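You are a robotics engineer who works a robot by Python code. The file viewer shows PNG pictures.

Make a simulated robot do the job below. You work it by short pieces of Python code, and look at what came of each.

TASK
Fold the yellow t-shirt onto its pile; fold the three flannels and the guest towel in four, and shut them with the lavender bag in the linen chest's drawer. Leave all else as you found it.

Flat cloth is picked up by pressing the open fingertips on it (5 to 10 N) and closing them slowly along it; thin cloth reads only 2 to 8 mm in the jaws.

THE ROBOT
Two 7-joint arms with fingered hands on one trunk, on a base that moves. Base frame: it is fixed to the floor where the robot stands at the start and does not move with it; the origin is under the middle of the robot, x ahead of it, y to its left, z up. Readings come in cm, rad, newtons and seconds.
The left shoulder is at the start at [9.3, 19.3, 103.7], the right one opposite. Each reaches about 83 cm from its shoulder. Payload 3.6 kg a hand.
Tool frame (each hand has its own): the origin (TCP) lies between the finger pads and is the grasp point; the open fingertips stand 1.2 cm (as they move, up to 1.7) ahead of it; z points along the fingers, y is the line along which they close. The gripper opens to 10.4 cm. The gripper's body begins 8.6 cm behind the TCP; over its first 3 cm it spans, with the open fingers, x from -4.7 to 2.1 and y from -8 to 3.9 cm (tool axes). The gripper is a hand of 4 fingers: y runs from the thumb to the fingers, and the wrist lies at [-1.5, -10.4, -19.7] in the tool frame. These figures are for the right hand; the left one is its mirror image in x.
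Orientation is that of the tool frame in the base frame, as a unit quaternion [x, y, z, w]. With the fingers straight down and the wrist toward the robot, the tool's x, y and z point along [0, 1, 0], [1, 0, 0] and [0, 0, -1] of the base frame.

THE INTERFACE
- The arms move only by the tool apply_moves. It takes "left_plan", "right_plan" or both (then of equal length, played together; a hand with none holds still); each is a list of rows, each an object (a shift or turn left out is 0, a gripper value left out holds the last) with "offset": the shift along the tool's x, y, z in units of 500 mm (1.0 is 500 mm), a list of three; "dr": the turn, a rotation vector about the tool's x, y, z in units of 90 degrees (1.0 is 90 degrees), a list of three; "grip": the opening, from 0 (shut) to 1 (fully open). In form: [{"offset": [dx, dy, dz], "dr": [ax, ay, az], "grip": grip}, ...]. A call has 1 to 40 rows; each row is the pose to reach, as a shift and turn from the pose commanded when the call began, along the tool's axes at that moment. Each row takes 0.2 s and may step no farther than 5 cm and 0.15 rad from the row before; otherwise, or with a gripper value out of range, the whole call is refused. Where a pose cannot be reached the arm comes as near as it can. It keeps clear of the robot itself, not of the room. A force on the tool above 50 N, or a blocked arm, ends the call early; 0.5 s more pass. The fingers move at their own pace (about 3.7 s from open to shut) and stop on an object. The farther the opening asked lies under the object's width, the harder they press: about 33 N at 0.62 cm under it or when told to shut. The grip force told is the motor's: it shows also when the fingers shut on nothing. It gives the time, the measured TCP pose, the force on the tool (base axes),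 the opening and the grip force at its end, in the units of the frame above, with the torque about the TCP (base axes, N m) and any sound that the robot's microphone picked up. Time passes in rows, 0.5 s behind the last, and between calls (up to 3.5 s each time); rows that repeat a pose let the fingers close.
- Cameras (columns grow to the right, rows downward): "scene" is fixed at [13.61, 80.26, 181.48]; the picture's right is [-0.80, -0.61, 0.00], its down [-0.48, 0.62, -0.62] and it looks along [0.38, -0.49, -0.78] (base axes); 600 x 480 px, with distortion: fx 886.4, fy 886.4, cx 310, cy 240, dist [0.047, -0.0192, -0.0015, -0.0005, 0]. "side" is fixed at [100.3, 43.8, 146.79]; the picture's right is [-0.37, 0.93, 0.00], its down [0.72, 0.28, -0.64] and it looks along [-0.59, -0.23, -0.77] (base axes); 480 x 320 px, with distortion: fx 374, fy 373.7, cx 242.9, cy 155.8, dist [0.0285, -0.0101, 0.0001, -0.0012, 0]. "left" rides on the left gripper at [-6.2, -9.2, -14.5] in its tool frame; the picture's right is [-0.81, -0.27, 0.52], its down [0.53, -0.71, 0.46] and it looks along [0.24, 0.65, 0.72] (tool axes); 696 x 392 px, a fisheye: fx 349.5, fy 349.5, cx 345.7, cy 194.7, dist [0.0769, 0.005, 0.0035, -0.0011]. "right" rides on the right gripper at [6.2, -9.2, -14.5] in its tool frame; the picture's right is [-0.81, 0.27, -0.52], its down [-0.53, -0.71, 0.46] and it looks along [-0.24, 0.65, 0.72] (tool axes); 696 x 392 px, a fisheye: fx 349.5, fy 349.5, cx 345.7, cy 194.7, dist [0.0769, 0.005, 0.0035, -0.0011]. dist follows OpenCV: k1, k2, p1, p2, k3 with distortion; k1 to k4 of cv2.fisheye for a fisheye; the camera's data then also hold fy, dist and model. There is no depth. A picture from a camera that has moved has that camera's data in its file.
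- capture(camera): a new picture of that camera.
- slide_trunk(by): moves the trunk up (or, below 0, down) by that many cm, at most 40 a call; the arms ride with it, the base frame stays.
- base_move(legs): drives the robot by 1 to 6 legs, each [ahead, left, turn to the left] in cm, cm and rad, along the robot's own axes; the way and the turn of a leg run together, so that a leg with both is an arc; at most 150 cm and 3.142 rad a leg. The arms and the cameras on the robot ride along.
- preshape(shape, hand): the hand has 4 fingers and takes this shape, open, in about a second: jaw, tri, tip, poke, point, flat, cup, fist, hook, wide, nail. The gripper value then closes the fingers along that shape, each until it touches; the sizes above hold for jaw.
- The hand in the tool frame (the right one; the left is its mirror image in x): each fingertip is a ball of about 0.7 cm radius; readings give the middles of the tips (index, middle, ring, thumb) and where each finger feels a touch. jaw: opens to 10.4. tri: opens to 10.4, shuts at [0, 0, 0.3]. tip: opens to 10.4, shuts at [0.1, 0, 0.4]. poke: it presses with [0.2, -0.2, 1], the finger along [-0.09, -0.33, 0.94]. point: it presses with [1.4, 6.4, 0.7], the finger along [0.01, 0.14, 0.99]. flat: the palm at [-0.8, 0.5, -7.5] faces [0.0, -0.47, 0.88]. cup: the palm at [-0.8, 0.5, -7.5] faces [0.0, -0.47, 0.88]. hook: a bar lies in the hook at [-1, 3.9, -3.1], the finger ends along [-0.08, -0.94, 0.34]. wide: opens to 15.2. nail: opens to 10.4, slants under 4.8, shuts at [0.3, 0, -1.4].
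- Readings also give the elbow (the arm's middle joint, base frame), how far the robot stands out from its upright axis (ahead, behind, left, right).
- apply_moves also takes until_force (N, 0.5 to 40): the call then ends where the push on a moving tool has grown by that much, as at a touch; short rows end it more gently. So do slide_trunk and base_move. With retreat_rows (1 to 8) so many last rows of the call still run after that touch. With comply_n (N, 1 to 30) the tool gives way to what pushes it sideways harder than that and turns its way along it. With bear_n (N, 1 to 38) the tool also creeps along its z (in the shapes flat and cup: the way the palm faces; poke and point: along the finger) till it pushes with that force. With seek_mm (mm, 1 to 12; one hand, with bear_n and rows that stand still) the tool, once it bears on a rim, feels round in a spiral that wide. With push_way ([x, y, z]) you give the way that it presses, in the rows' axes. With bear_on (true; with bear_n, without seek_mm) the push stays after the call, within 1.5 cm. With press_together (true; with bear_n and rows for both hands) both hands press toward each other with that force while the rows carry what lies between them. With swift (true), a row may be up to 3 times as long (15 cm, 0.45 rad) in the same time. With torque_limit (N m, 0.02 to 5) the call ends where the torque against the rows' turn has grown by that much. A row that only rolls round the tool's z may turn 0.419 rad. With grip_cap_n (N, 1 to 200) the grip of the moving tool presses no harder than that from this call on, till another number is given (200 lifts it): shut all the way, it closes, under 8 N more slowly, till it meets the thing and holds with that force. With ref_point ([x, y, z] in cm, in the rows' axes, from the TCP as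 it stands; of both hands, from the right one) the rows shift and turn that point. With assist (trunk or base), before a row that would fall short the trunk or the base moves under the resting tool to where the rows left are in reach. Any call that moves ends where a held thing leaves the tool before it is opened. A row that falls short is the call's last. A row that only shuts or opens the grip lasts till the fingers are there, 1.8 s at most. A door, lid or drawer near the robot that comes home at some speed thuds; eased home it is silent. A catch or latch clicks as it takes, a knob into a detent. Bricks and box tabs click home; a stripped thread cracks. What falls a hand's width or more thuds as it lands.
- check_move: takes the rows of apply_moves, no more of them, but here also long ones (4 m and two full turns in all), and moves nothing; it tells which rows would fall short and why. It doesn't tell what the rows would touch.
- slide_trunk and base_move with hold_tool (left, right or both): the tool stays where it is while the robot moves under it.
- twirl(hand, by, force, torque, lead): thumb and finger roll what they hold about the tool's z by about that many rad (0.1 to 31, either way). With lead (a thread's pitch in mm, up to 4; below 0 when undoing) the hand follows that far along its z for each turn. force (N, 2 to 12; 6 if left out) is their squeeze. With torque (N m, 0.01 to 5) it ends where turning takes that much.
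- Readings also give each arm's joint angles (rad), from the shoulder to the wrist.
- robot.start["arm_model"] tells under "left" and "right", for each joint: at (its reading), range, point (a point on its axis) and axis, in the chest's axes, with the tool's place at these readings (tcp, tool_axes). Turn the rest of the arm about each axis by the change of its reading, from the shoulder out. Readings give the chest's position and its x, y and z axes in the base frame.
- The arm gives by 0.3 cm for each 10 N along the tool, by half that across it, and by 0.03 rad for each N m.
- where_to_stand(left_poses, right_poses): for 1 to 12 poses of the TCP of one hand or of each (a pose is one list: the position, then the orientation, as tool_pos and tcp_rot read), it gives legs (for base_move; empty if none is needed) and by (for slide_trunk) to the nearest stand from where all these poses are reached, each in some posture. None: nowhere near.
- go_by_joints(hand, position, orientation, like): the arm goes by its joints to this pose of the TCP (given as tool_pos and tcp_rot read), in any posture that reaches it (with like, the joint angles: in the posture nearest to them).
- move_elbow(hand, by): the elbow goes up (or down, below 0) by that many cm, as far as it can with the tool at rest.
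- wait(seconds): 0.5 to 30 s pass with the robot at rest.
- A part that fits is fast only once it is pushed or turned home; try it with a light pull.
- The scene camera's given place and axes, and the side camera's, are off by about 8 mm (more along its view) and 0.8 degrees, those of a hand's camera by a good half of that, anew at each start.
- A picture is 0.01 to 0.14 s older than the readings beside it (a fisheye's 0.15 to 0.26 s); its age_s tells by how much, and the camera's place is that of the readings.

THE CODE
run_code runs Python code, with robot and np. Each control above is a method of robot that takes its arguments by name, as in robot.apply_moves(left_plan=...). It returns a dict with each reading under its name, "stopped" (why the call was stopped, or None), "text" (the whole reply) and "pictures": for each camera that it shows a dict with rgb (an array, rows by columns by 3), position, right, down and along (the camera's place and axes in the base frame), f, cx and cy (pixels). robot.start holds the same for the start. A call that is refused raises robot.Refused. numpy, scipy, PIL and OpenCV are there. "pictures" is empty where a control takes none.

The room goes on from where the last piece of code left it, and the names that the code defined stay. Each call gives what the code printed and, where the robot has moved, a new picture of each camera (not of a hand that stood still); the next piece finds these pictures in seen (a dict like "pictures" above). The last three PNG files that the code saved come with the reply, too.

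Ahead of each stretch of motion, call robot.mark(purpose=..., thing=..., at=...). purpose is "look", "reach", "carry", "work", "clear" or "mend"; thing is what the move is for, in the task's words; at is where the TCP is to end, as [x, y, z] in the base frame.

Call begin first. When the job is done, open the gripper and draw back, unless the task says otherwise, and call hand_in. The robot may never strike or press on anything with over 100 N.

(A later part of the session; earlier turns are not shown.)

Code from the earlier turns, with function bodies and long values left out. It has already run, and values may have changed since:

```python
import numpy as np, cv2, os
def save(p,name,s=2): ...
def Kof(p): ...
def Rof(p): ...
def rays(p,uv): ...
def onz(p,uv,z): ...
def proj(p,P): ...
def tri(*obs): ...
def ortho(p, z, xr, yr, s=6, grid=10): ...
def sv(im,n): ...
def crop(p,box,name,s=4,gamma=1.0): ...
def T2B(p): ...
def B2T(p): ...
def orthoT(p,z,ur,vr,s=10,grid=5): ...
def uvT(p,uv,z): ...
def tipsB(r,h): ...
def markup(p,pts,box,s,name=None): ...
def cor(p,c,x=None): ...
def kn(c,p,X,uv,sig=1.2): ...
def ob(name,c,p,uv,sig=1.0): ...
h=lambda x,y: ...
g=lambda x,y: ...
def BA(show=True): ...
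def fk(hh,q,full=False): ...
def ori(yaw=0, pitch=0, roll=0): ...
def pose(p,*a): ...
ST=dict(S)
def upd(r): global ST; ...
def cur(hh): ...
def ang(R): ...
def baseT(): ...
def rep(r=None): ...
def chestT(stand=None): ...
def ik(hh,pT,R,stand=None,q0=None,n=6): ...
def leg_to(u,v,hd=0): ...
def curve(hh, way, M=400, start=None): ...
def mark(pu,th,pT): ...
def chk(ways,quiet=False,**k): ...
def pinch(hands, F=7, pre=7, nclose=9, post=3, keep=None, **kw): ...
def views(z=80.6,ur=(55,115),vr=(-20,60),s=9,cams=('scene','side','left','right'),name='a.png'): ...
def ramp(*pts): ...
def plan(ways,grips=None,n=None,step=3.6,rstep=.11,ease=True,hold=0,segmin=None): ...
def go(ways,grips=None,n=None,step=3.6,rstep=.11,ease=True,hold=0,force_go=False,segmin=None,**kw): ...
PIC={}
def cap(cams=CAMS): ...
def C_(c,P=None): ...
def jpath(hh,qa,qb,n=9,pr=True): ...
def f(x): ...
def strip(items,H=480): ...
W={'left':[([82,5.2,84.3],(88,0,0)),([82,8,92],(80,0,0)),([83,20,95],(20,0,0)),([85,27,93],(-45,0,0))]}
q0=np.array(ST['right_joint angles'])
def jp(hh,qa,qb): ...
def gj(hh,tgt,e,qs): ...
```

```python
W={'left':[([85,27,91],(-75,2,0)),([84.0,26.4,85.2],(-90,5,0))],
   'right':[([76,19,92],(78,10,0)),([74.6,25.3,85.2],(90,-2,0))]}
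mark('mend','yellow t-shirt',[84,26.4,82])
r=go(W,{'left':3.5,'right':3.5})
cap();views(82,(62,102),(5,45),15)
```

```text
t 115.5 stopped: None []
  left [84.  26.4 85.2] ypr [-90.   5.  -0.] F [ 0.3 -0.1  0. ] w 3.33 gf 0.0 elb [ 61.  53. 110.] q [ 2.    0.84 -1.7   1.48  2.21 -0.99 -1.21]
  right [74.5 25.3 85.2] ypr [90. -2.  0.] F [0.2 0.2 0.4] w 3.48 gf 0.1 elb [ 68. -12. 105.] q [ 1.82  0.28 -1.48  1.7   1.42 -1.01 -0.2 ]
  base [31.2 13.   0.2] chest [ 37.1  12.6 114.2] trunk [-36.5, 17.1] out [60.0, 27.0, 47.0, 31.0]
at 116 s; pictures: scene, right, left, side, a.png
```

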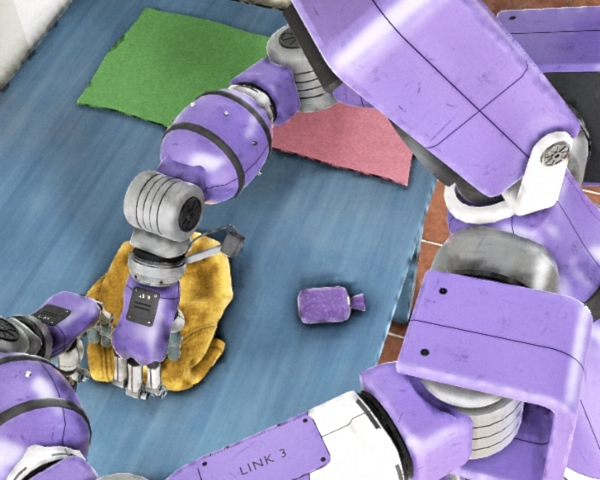

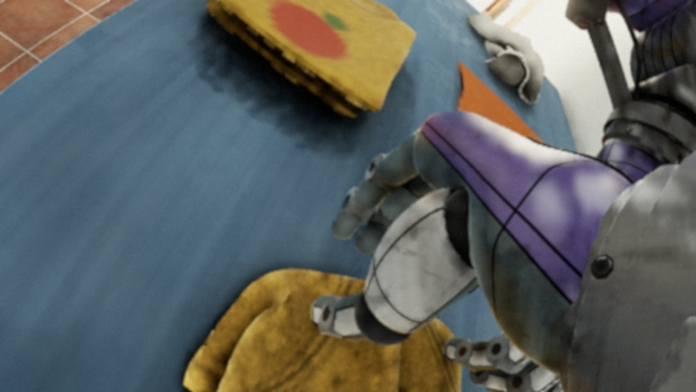

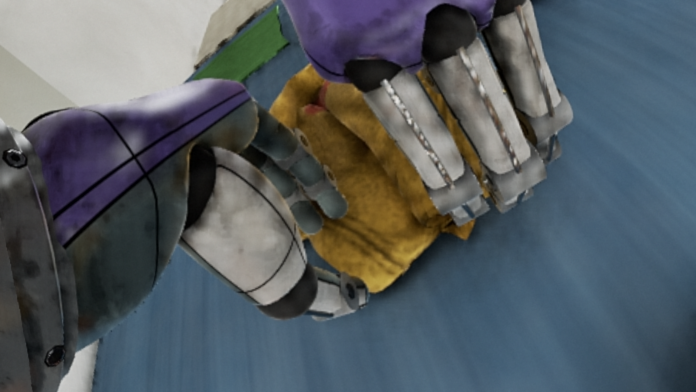

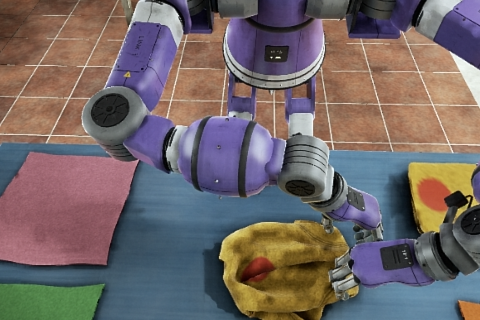

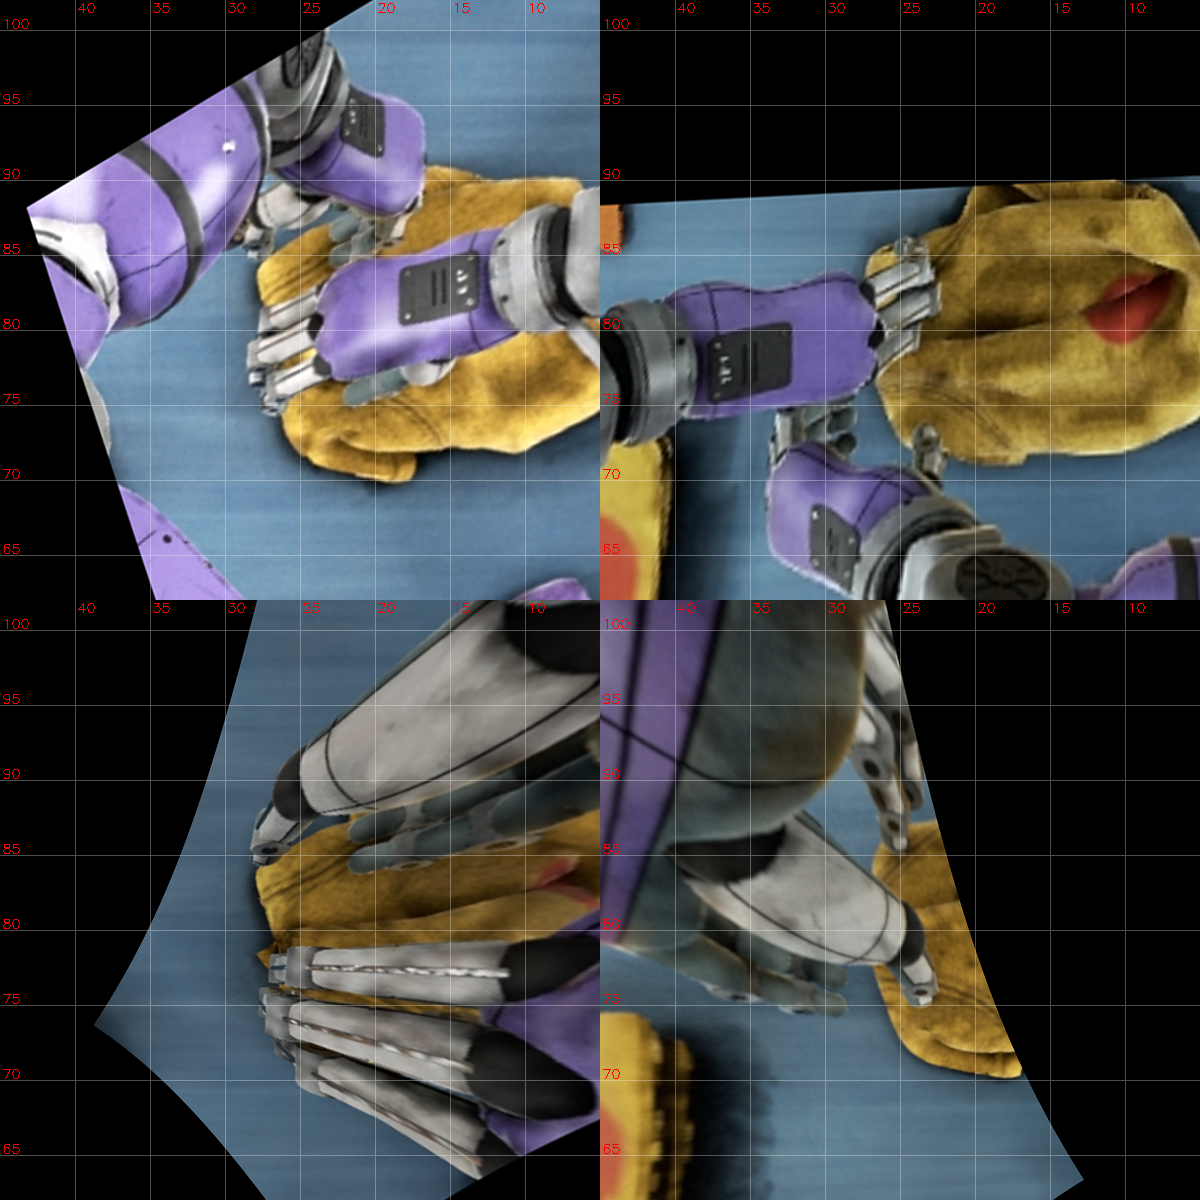

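```python
r=go({'left':[([83.4,26.3,82.6],(-90,4,0))],'right':[([74.6,25.3,82.6],(90,-1.5,0))]},n=2,ease=False)
r=pinch(['left','right'],F=7,pre=7,nclose=9,post=2,keep={'left':.7,'right':-.7},grip_cap_n=20)
cap()
```

```text
t 116.4 stopped: None []
  left [83.4 26.3 82.6] ypr [-90.   4.   0.] F [ 0.3 -0.1  0.5] w 3.33 gf 0.1 elb [ 61.  53. 110.] q [ 1.97  0.84 -1.74  1.5   2.19 -0.92 -1.22]
  right [74.6 25.3 82.7] ypr [90. -2.  0.] F [0.3 0.4 0. ] w 3.48 gf 0.1 elb [ 68. -12. 104.] q [ 1.79  0.28 -1.52  1.67  1.4  -0.96 -0.22]
  base [31.2 13.   0.2] chest [ 37.1  12.6 114.2] trunk [-36.5, 17.1] out [59.0, 27.0, 48.0, 31.0]
t 120.5 stopped: None [('right_touch', [[0.98, 1.08, 1.17], None, None, None])]
  left [83.4 25.2 81.5] ypr [-90.   4.   0.] F [0.  1.9 6.6] w 1.12 gf 19.8 elb [ 62.  53. 109.] q [ 1.94  0.81 -1.73  1.49  2.17 -0.9  -1.21]
  right [74.6 24.4 81.3] ypr [90. -1.  0.] F [1.4 2.8 7.6] w 0.47 gf 20.0 elb [ 68. -13. 103.] q [ 1.76  0.31 -1.52  1.68  1.39 -0.94 -0.26]
  base [31.2 13.   0.2] chest [ 37.   12.6 114.2] trunk [-36.5, 17.1] out [59.0, 27.0, 47.0, 32.0]
at 121 s; pictures: scene, right, left, side
```

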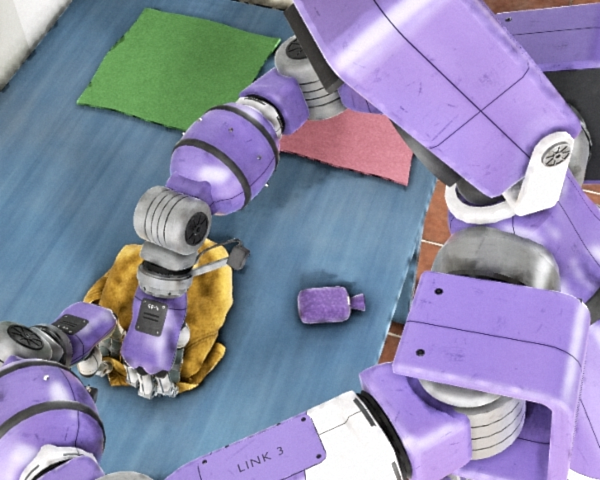

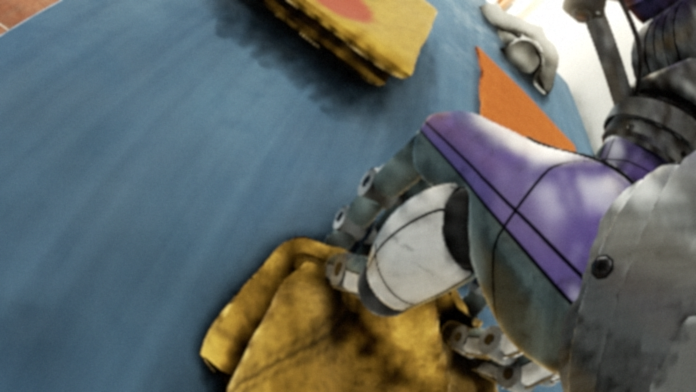

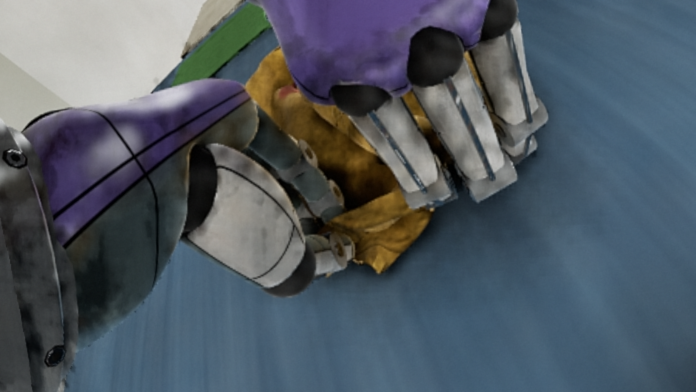

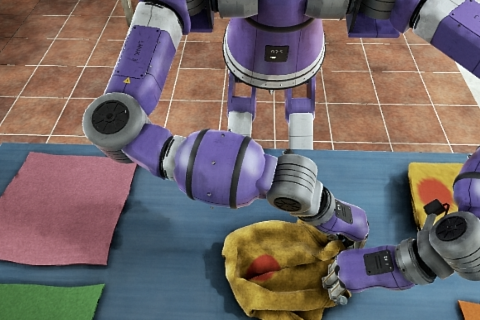

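```python
mark('mend','yellow t-shirt',[95,23,98])
r=go({'left':[([86,25,87],(-90,4,0)),([95,23,98],(-85,8,0))],'right':[([74,24.4,87],(90,0,0)),([71,23,98],(85,8,0))]},step=3)
cap()
```

```text
t 123.1 stopped: None []
  left [95.  22.9 97.9] ypr [-85.   8.  -0.] F [ 0.  -0.2  0. ] w 0.65 gf 19.9 elb [ 68.  44. 115.] q [ 2.17  0.49 -1.6   0.87  2.34 -1.27 -1.2 ]
  right [71.  22.9 98. ] ypr [85.  7. -0.] F [ 0.2 -0.1 -0.2] w 0.13 gf 20.3 elb [ 68. -18. 109.] q [ 1.95  0.46 -1.3   2.04  1.47 -1.04  0.08]
  base [31.2 13.   0.2] chest [ 37.1  12.6 114.2] trunk [-36.5, 17.1] out [69.0, 27.0, 38.0, 37.0]
at 124 s; pictures: scene, right, left, side
```

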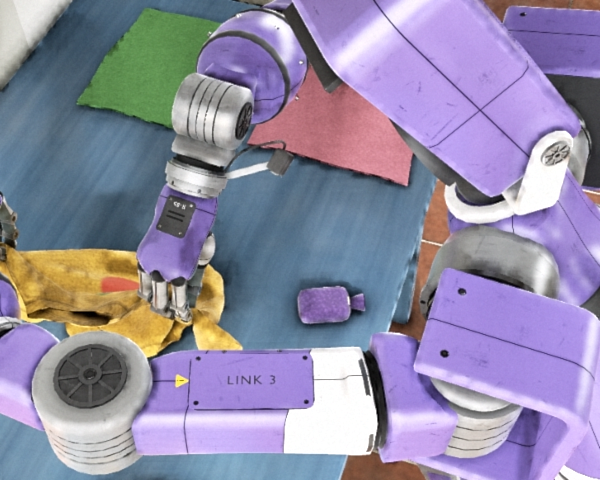

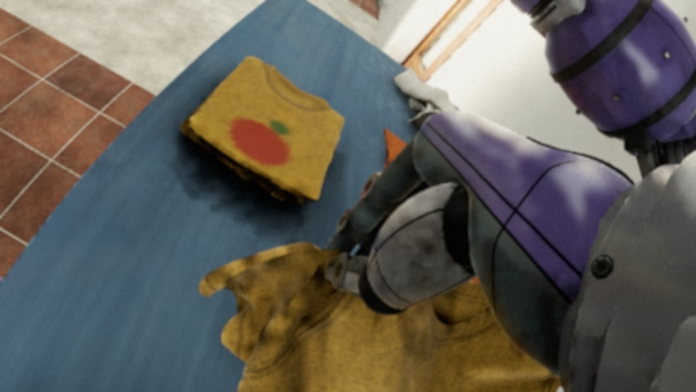

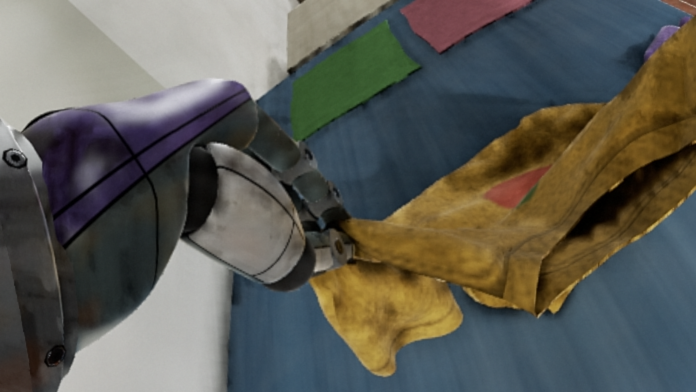

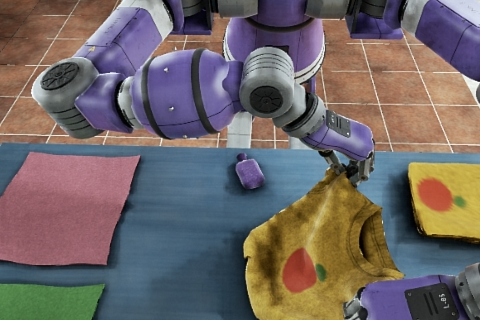

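```python
W={'left':[([99,23,112],(-62,22,0)),([101,24,127.5],(-45,38,0))],'right':[([72,23,112],(78,18,0)),([72.5,24,127.5],(72,28,0))]}
mark('mend','yellow t-shirt',[101,24,127.5])
r=go(W,step=3.2)
cap()
```

```text
t 127.3 stopped: None []
  left [101.2  24.1 127.4] ypr [-45.  38.  -0.] F [-0.7 -0.1 -0.3] w 0.65 gf 19.8 elb [ 63.  48. 125.] q [ 2.55  0.64 -1.57  1.04  2.25 -0.75 -0.47]
  right [ 72.5  24.  127.5] ypr [72. 28.  0.] F [ 1.6 -0.  -0.1] w 0.13 gf 19.9 elb [ 67. -17. 122.] q [ 2.36  0.42 -0.95  1.8   1.68 -1.1   0.33]
  base [31.2 13.   0.2] chest [ 37.1  12.6 114.2] trunk [-36.5, 17.1] out [74.0, 27.0, 42.0, 37.0]
at 128 s; pictures: scene, right, left, side
```

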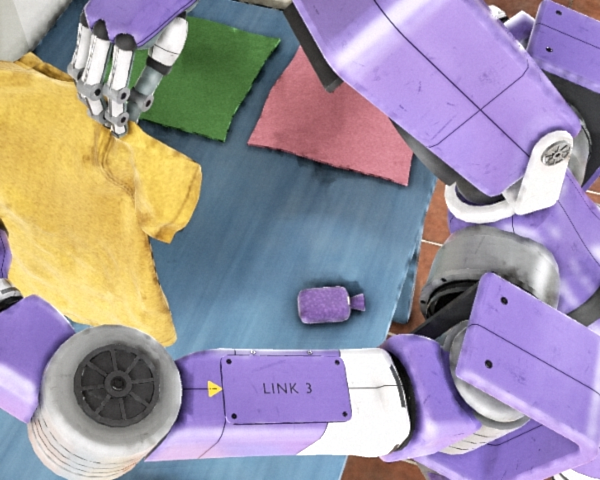

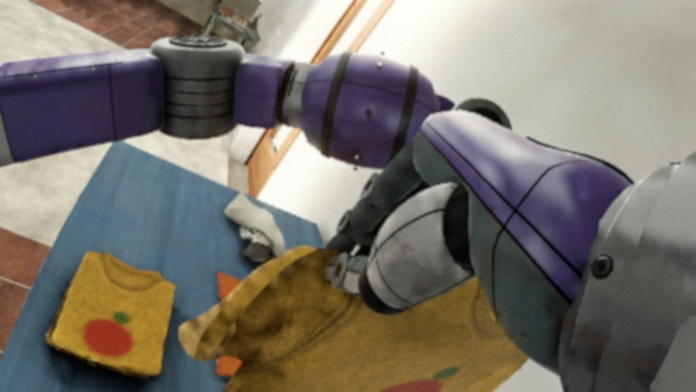

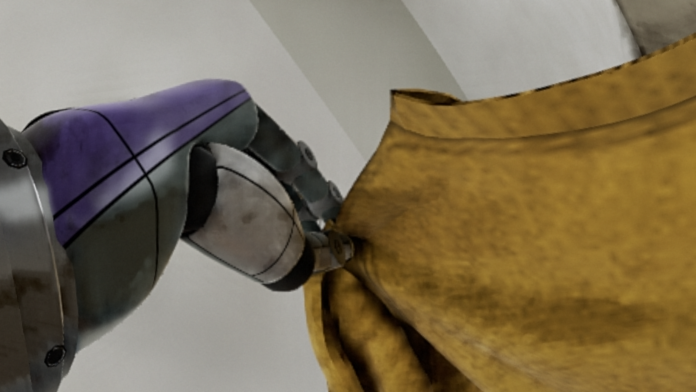

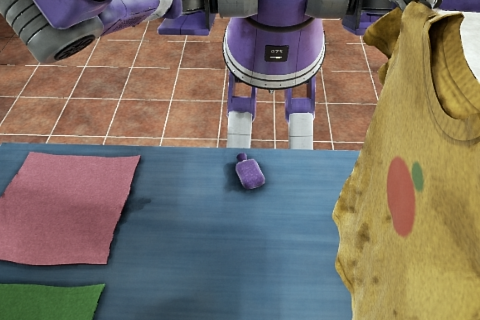

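```python
W={'left':[([100.6,35.5,126],(-45,38,0)),([100,33,119],(-46,34,0)),([99.6,21,106],(-52,20,0)),([99.4,7,92.5],(-58,8,0))],
   'right':[([72.3,35.5,126],(72,28,0)),([71.7,33,119],(72,25,0)),([71.3,21,106],(74,8,0)),([71.1,7,92.5],(76,-5,0))]}
mark('mend','yellow t-shirt',[99.4,7,92.5])
r=go(W,step=2.6)
cap();views(80.6,(55,120),(-20,50),10)
```

```text
t 133.8 stopped: None []
  left [99.4  6.9 92.5] ypr [-58.   8.  -0.] F [0.  0.1 0. ] w 0.62 gf 19.7 elb [ 70.  35. 114.] q [ 2.16  0.19 -1.8   0.91  2.1  -0.69 -0.49]
  right [71.1  6.9 92.5] ypr [76. -5. -0.] F [0.8 0.2 0. ] w 0.13 gf 19.7 elb [ 61. -29. 110.] q [ 1.97  0.89 -1.41  2.22  1.52 -1.1   0.  ]
  base [31.2 13.   0.2] chest [ 37.1  12.6 114.2] trunk [-36.5, 17.1] out [74.0, 27.0, 30.0, 48.0]
at 135 s; pictures: scene, right, left, side, a.png
```

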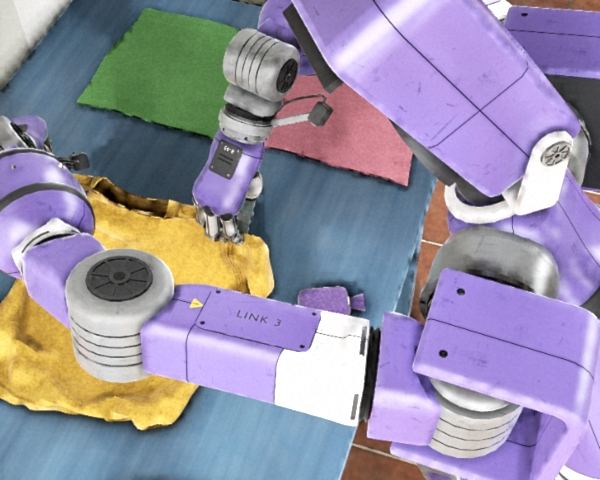

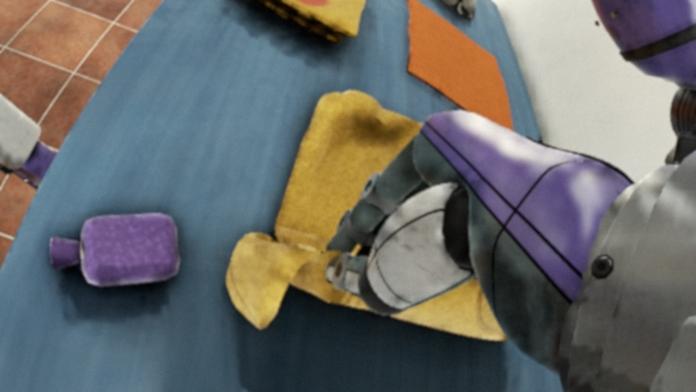

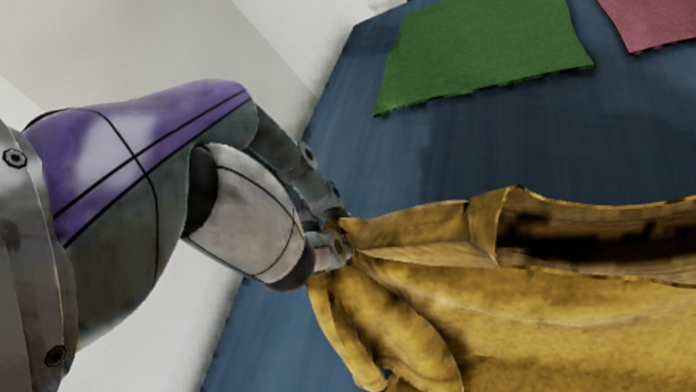

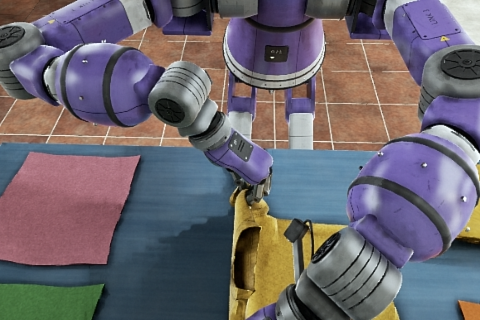

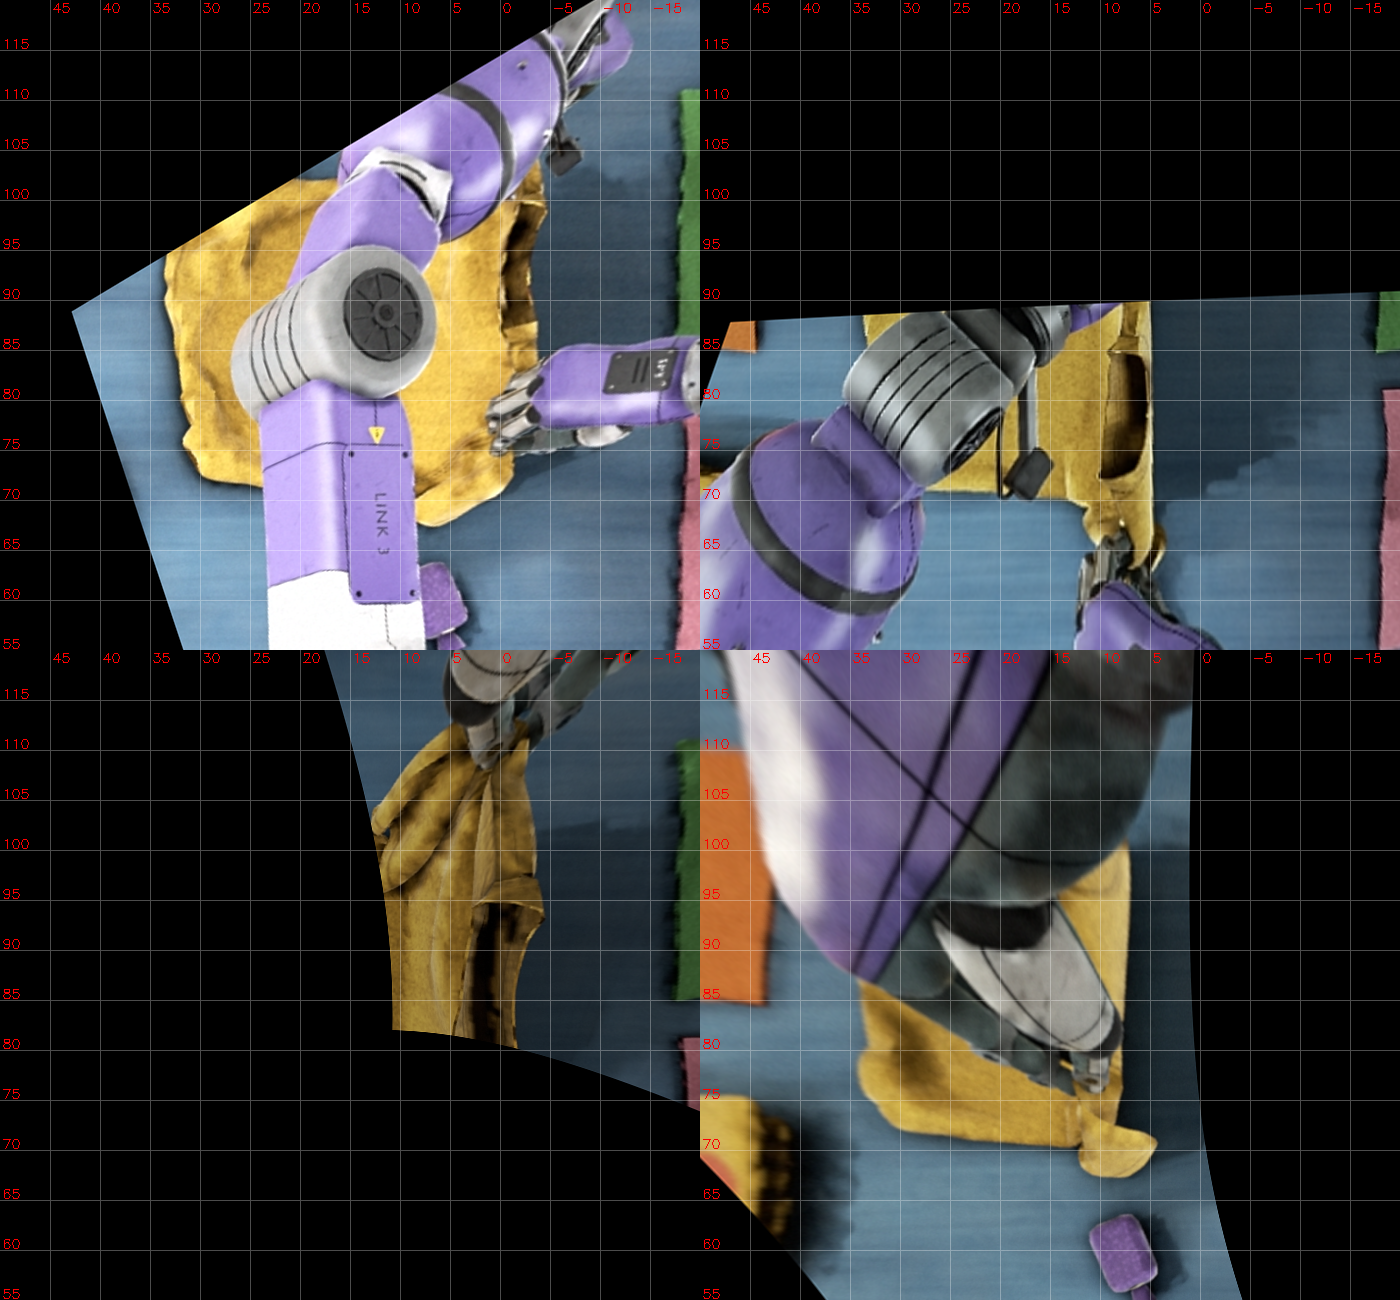

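```python
sv(strip([(PIC['scene'],(0,280,240,460)),(PIC['right'],(200,70,450,340))],620),'b.png')
```

```text
at 135 s; pictures: b.png
```

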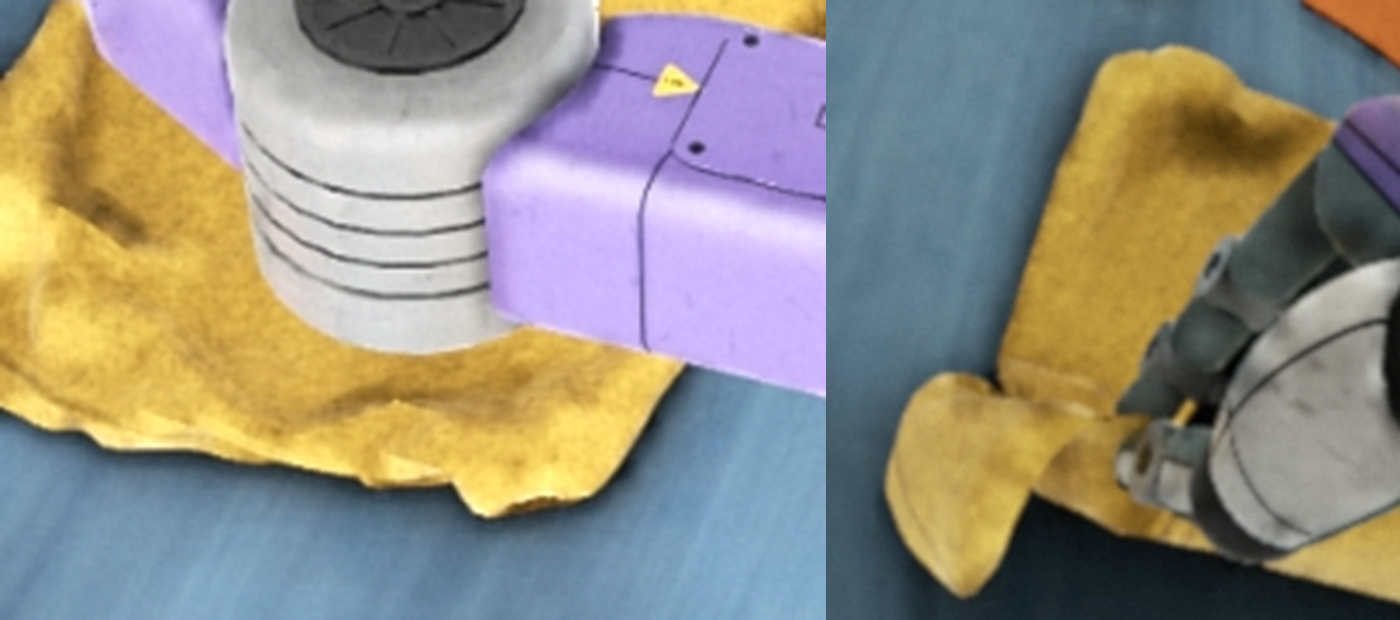

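```python
W={'left':[([100.4,21,107],(-50,22,0)),([101.6,35,121],(-42,38,0)),([102,39,124.5],(-40,42,0))],
   'right':[([72,21,107],(74,8,0)),([73.2,35,121],(72,25,0)),([73.6,39,124.5],(72,28,0))]}
mark('mend','yellow t-shirt',[102,39,124.5])
r=go(W,step=3.4)
cap();PH=dict(PIC)
sv(strip([(PIC['scene'],(0,200,280,480)),(PIC['side'],(320,130,480,320))],700),'b.png')
```

```text
t 138.4 stopped: None []
  left [102.2  38.9 124.6] ypr [-41.  42.   0.] F [-0.7 -0.3 -0.1] w 0.62 gf 19.6 elb [ 61.  53. 121.] q [ 2.43  0.83 -1.45  0.91  2.38 -0.86 -0.78]
  right [ 73.8  39.  124.6] ypr [72. 28.  0.] F [ 1.4 -0.  -0.3] w 0.13 gf 19.9 elb [ 68.  -5. 124.] q [ 2.42  0.03 -1.14  1.51  1.48 -0.95  0.42]
  base [31.2 13.   0.2] chest [ 37.1  12.6 114.2] trunk [-36.5, 17.1] out [75.0, 27.0, 50.0, 26.0]
at 139 s; pictures: scene, right, left, side, b.png
```

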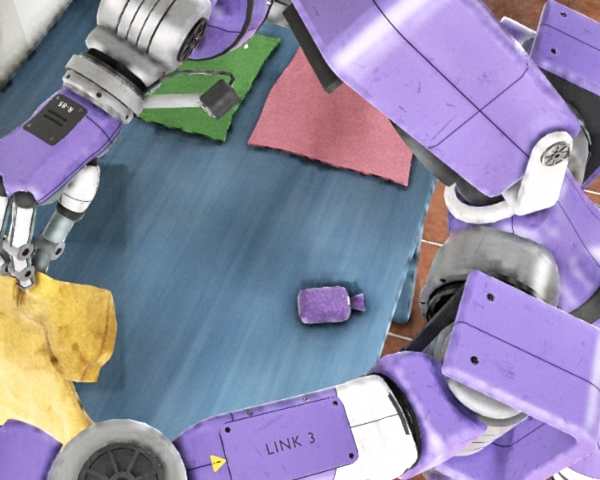

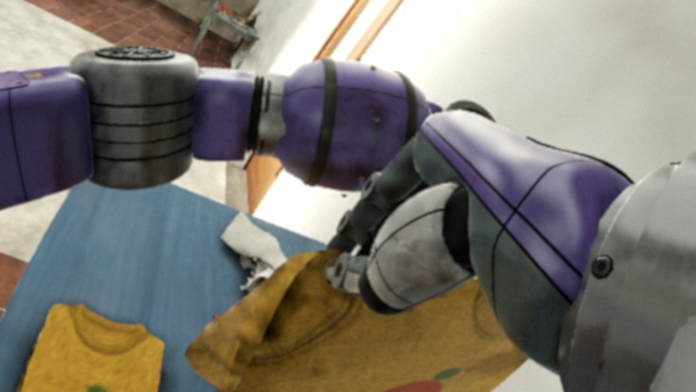

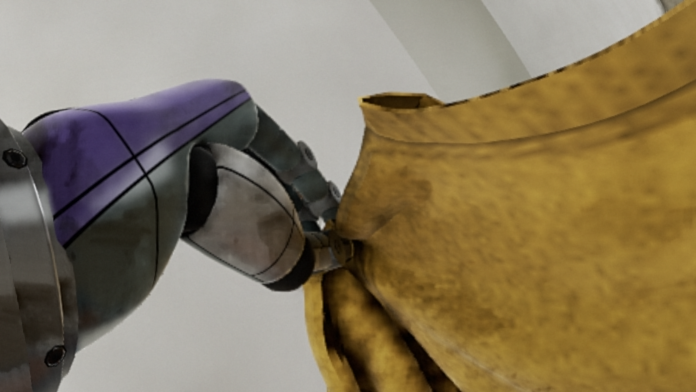

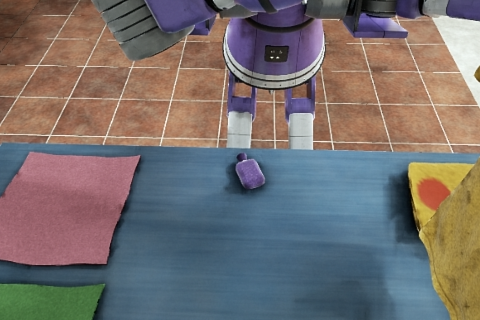

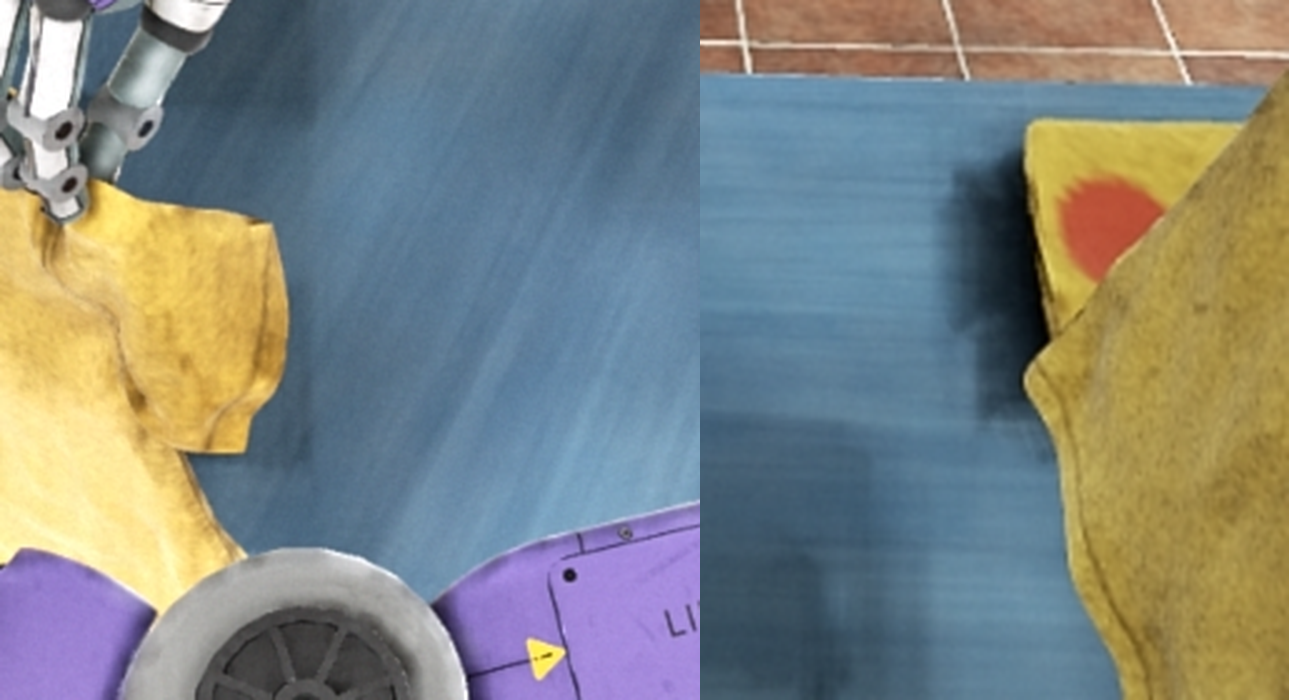

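```python
W={'left':[([102,34,121.8],(-41,41,0)),([102,27,117.8],(-42,38,0)),([102,12,103.5],(-45,30,0)),([102,0,91],(-46,27,0)),([102,-7.5,83.6],(-46,26,0))],
   'right':[([73.7,34,121.8],(72,27,0)),([73.7,27,117.8],(72,24,0)),([73.7,12,103.5],(74,14,0)),([73.7,0,91],(76,10,0)),([73.7,-7.5,83.3],(76,10,0))]}
mark('mend','yellow t-shirt',[102,-7.5,83.6])
r=go(W,step=2.8)
cap();views(80.6,(55,120),(-20,50),10)
```

```text
t 145.4 stopped: None []
  left [102.2  -7.6  83.7] ypr [-46.  26.  -0.] F [-0.5 -0.2  0.1] w 0.62 gf 20.0 elb [ 66.  20. 104.] q [ 1.79 -0.29 -1.53  0.32  1.97 -0.28 -0.68]
  right [73.6 -7.6 83.2] ypr [76. 10. -0.] F [1.1 0.2 0. ] w 0.13 gf 20.3 elb [ 48. -36. 108.] q [ 1.45  1.32 -1.23  1.98  1.99 -0.78 -1.02]
  base [31.2 13.   0.2] chest [ 37.   12.6 114.3] trunk [-36.5, 17.1] out [76.0, 27.0, 26.0, 56.0]
at 146 s; pictures: scene, right, left, side, a.png
```

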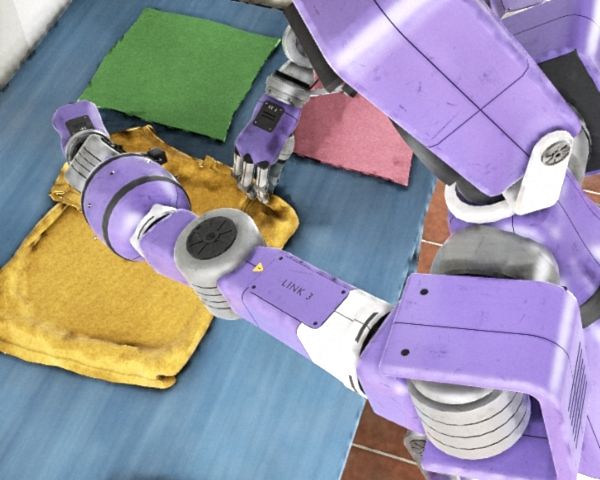

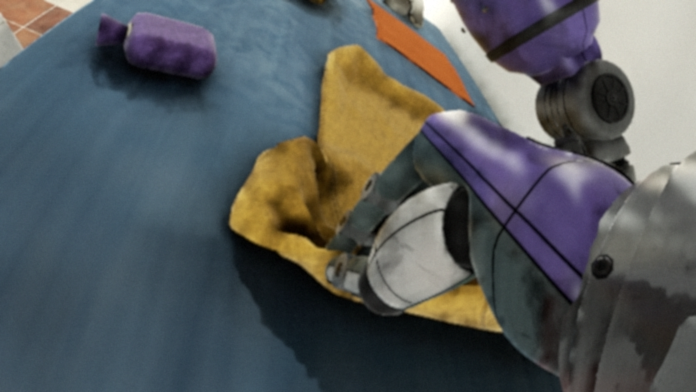

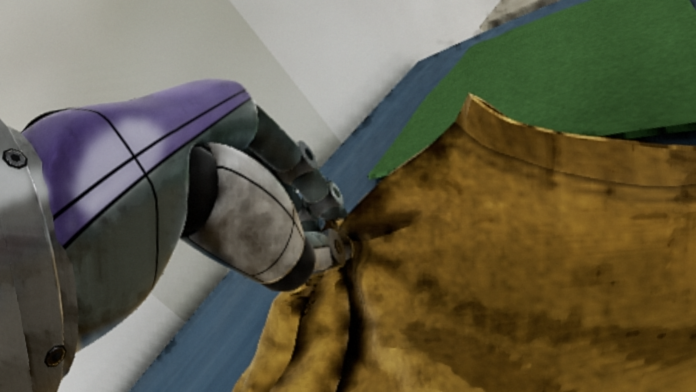

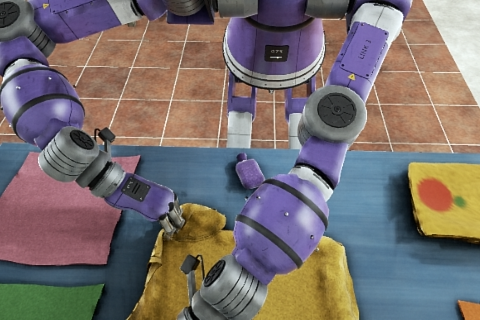

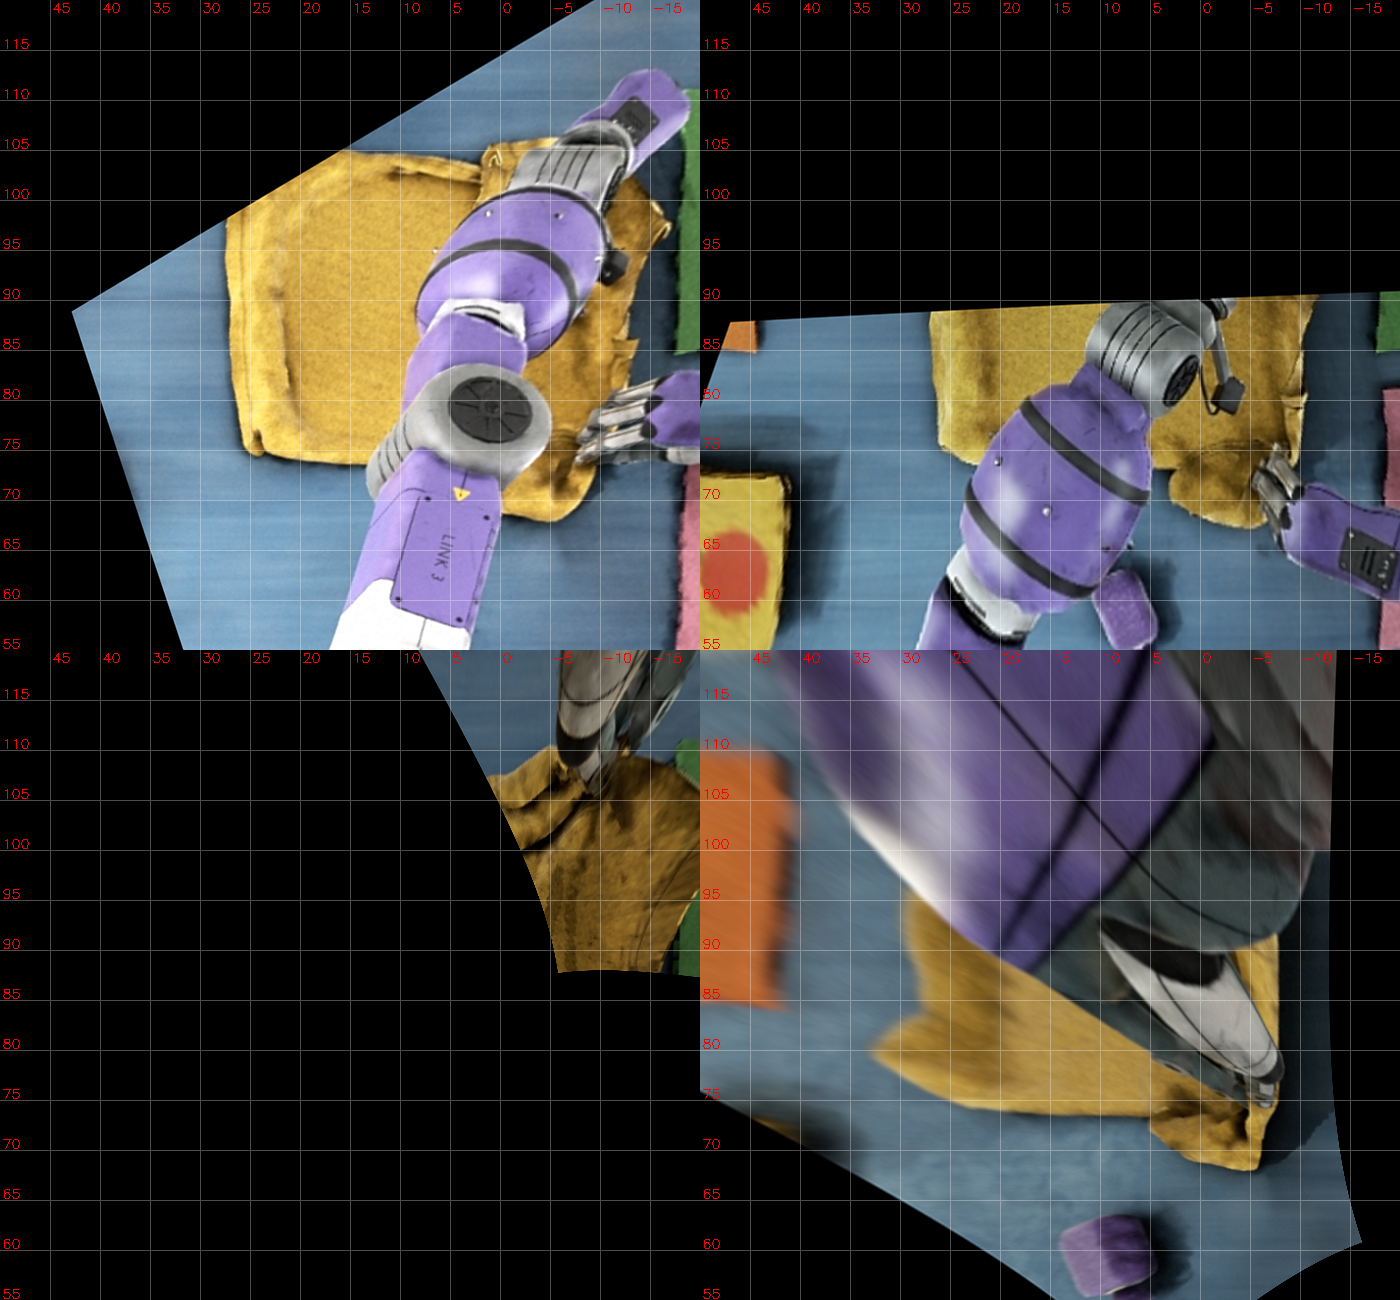

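```python
crop(PIC['scene'],(0,230,240,410),'b.png',5.5,1.3)
sv(strip([(PIC['side'],(270,215,380,320)),(PIC['right'],(280,20,460,160))],560),'c.png')
```

```text
at 146 s; pictures: b.png, c.png
```

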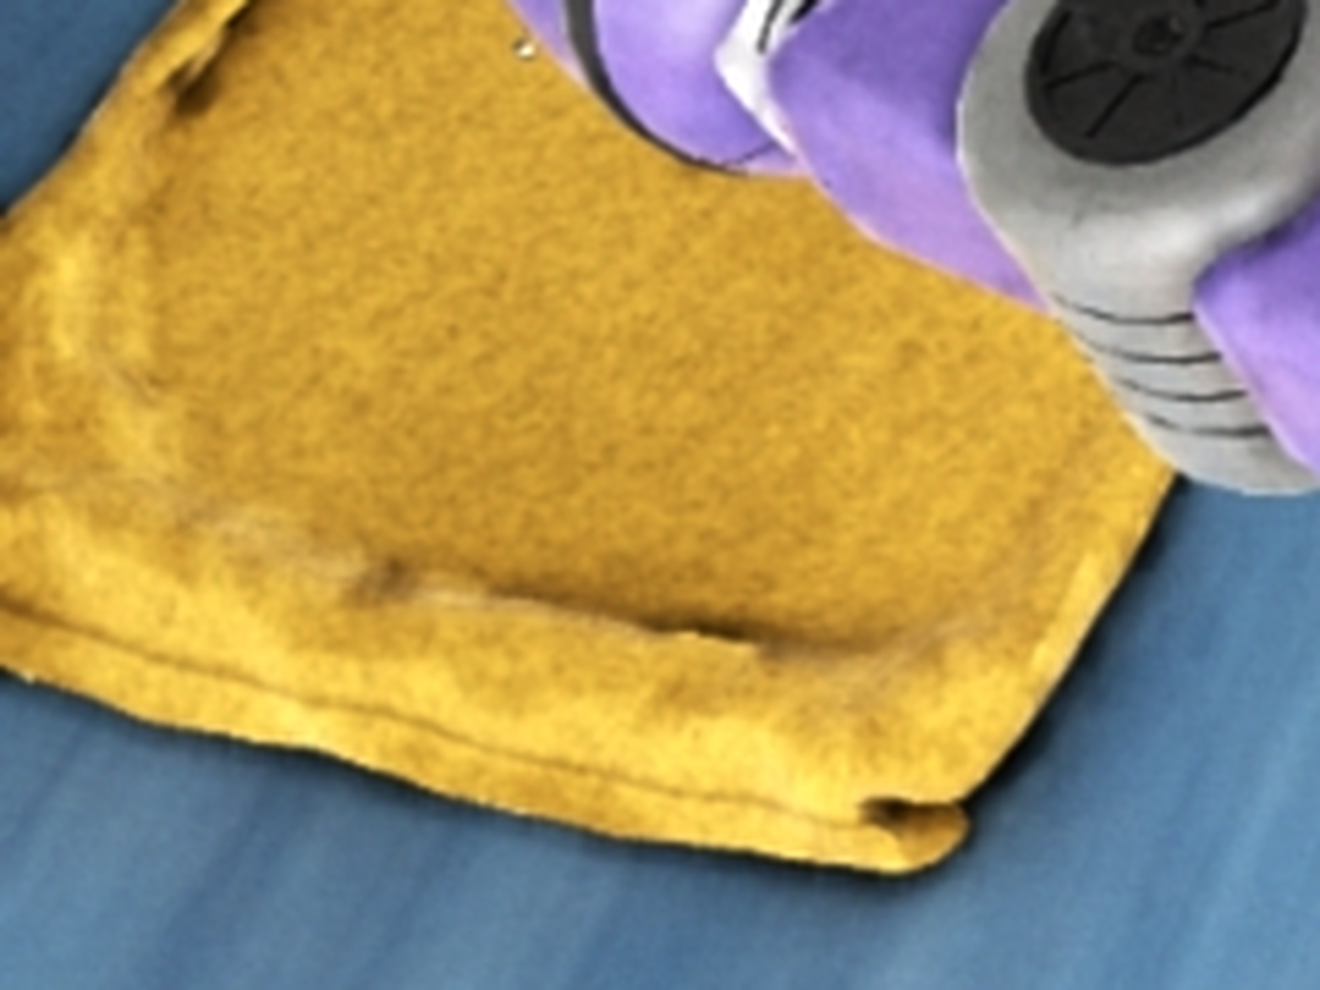

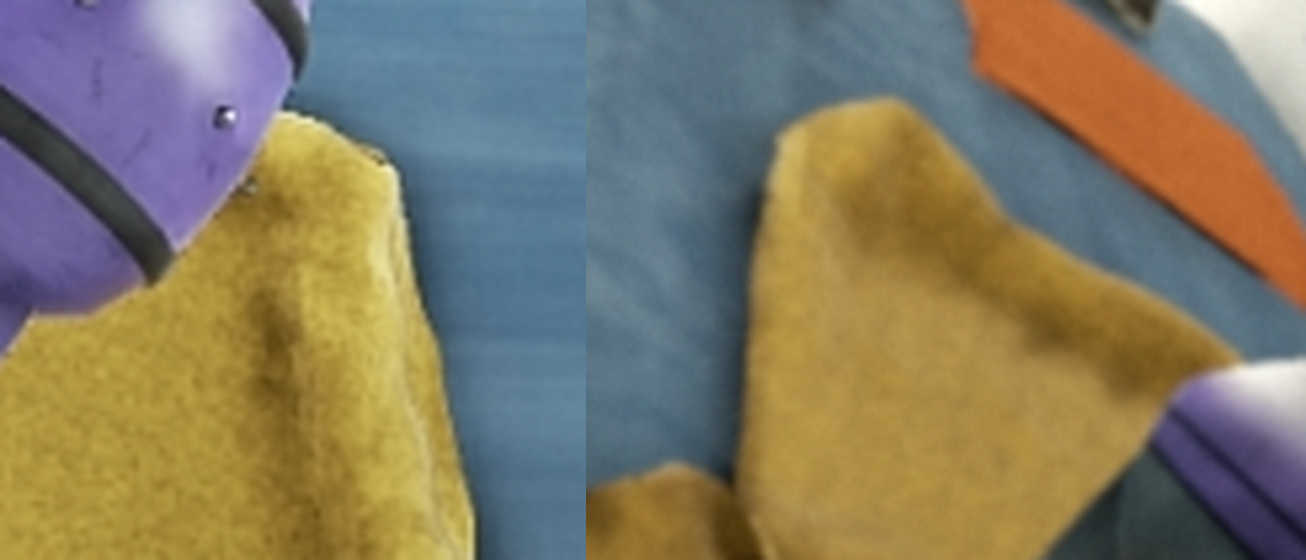

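```python
W={'left':[([101.8,-8.4,83.6],(-46,26,0)),([100.5,-6,93],(-50,20,0)),([98,20,96],(-65,5,0))],
   'right':[([73.6,-8.6,83.2],(76,10,0)),([75,-7,93],(76,5,0)),([76,14,96],(70,0,0))]}
gg=ramp((0,1.2),(.8,3.6))
mark('mend','yellow t-shirt',[98,20,96])
r=go(W,{'left':gg,'right':gg},segmin=[5,0,0])
cap();views(80.8,(58,118),(-20,40),11)
```

```text
t 150.4 stopped: None []
  left [98.  20.  96.1] ypr [-65.   5.  -0.] F [ 0.1 -0.3  0.2] w 3.35 gf 0.1 elb [ 68.  43. 113.] q [ 2.1   0.47 -1.48  0.99  1.97 -1.05 -0.72]
  right [76.  14.1 96. ] ypr [70. -0.  0.] F [0.4 0.1 0. ] w 3.43 gf 0.1 elb [ 65. -23. 110.] q [ 1.94  0.64 -1.29  2.02  1.44 -1.16  0.14]
  base [31.2 13.   0.2] chest [ 37.1  12.6 114.2] trunk [-36.5, 17.1] out [73.0, 27.0, 37.0, 42.0]
at 150 s; pictures: scene, right, left, side, a.png
```

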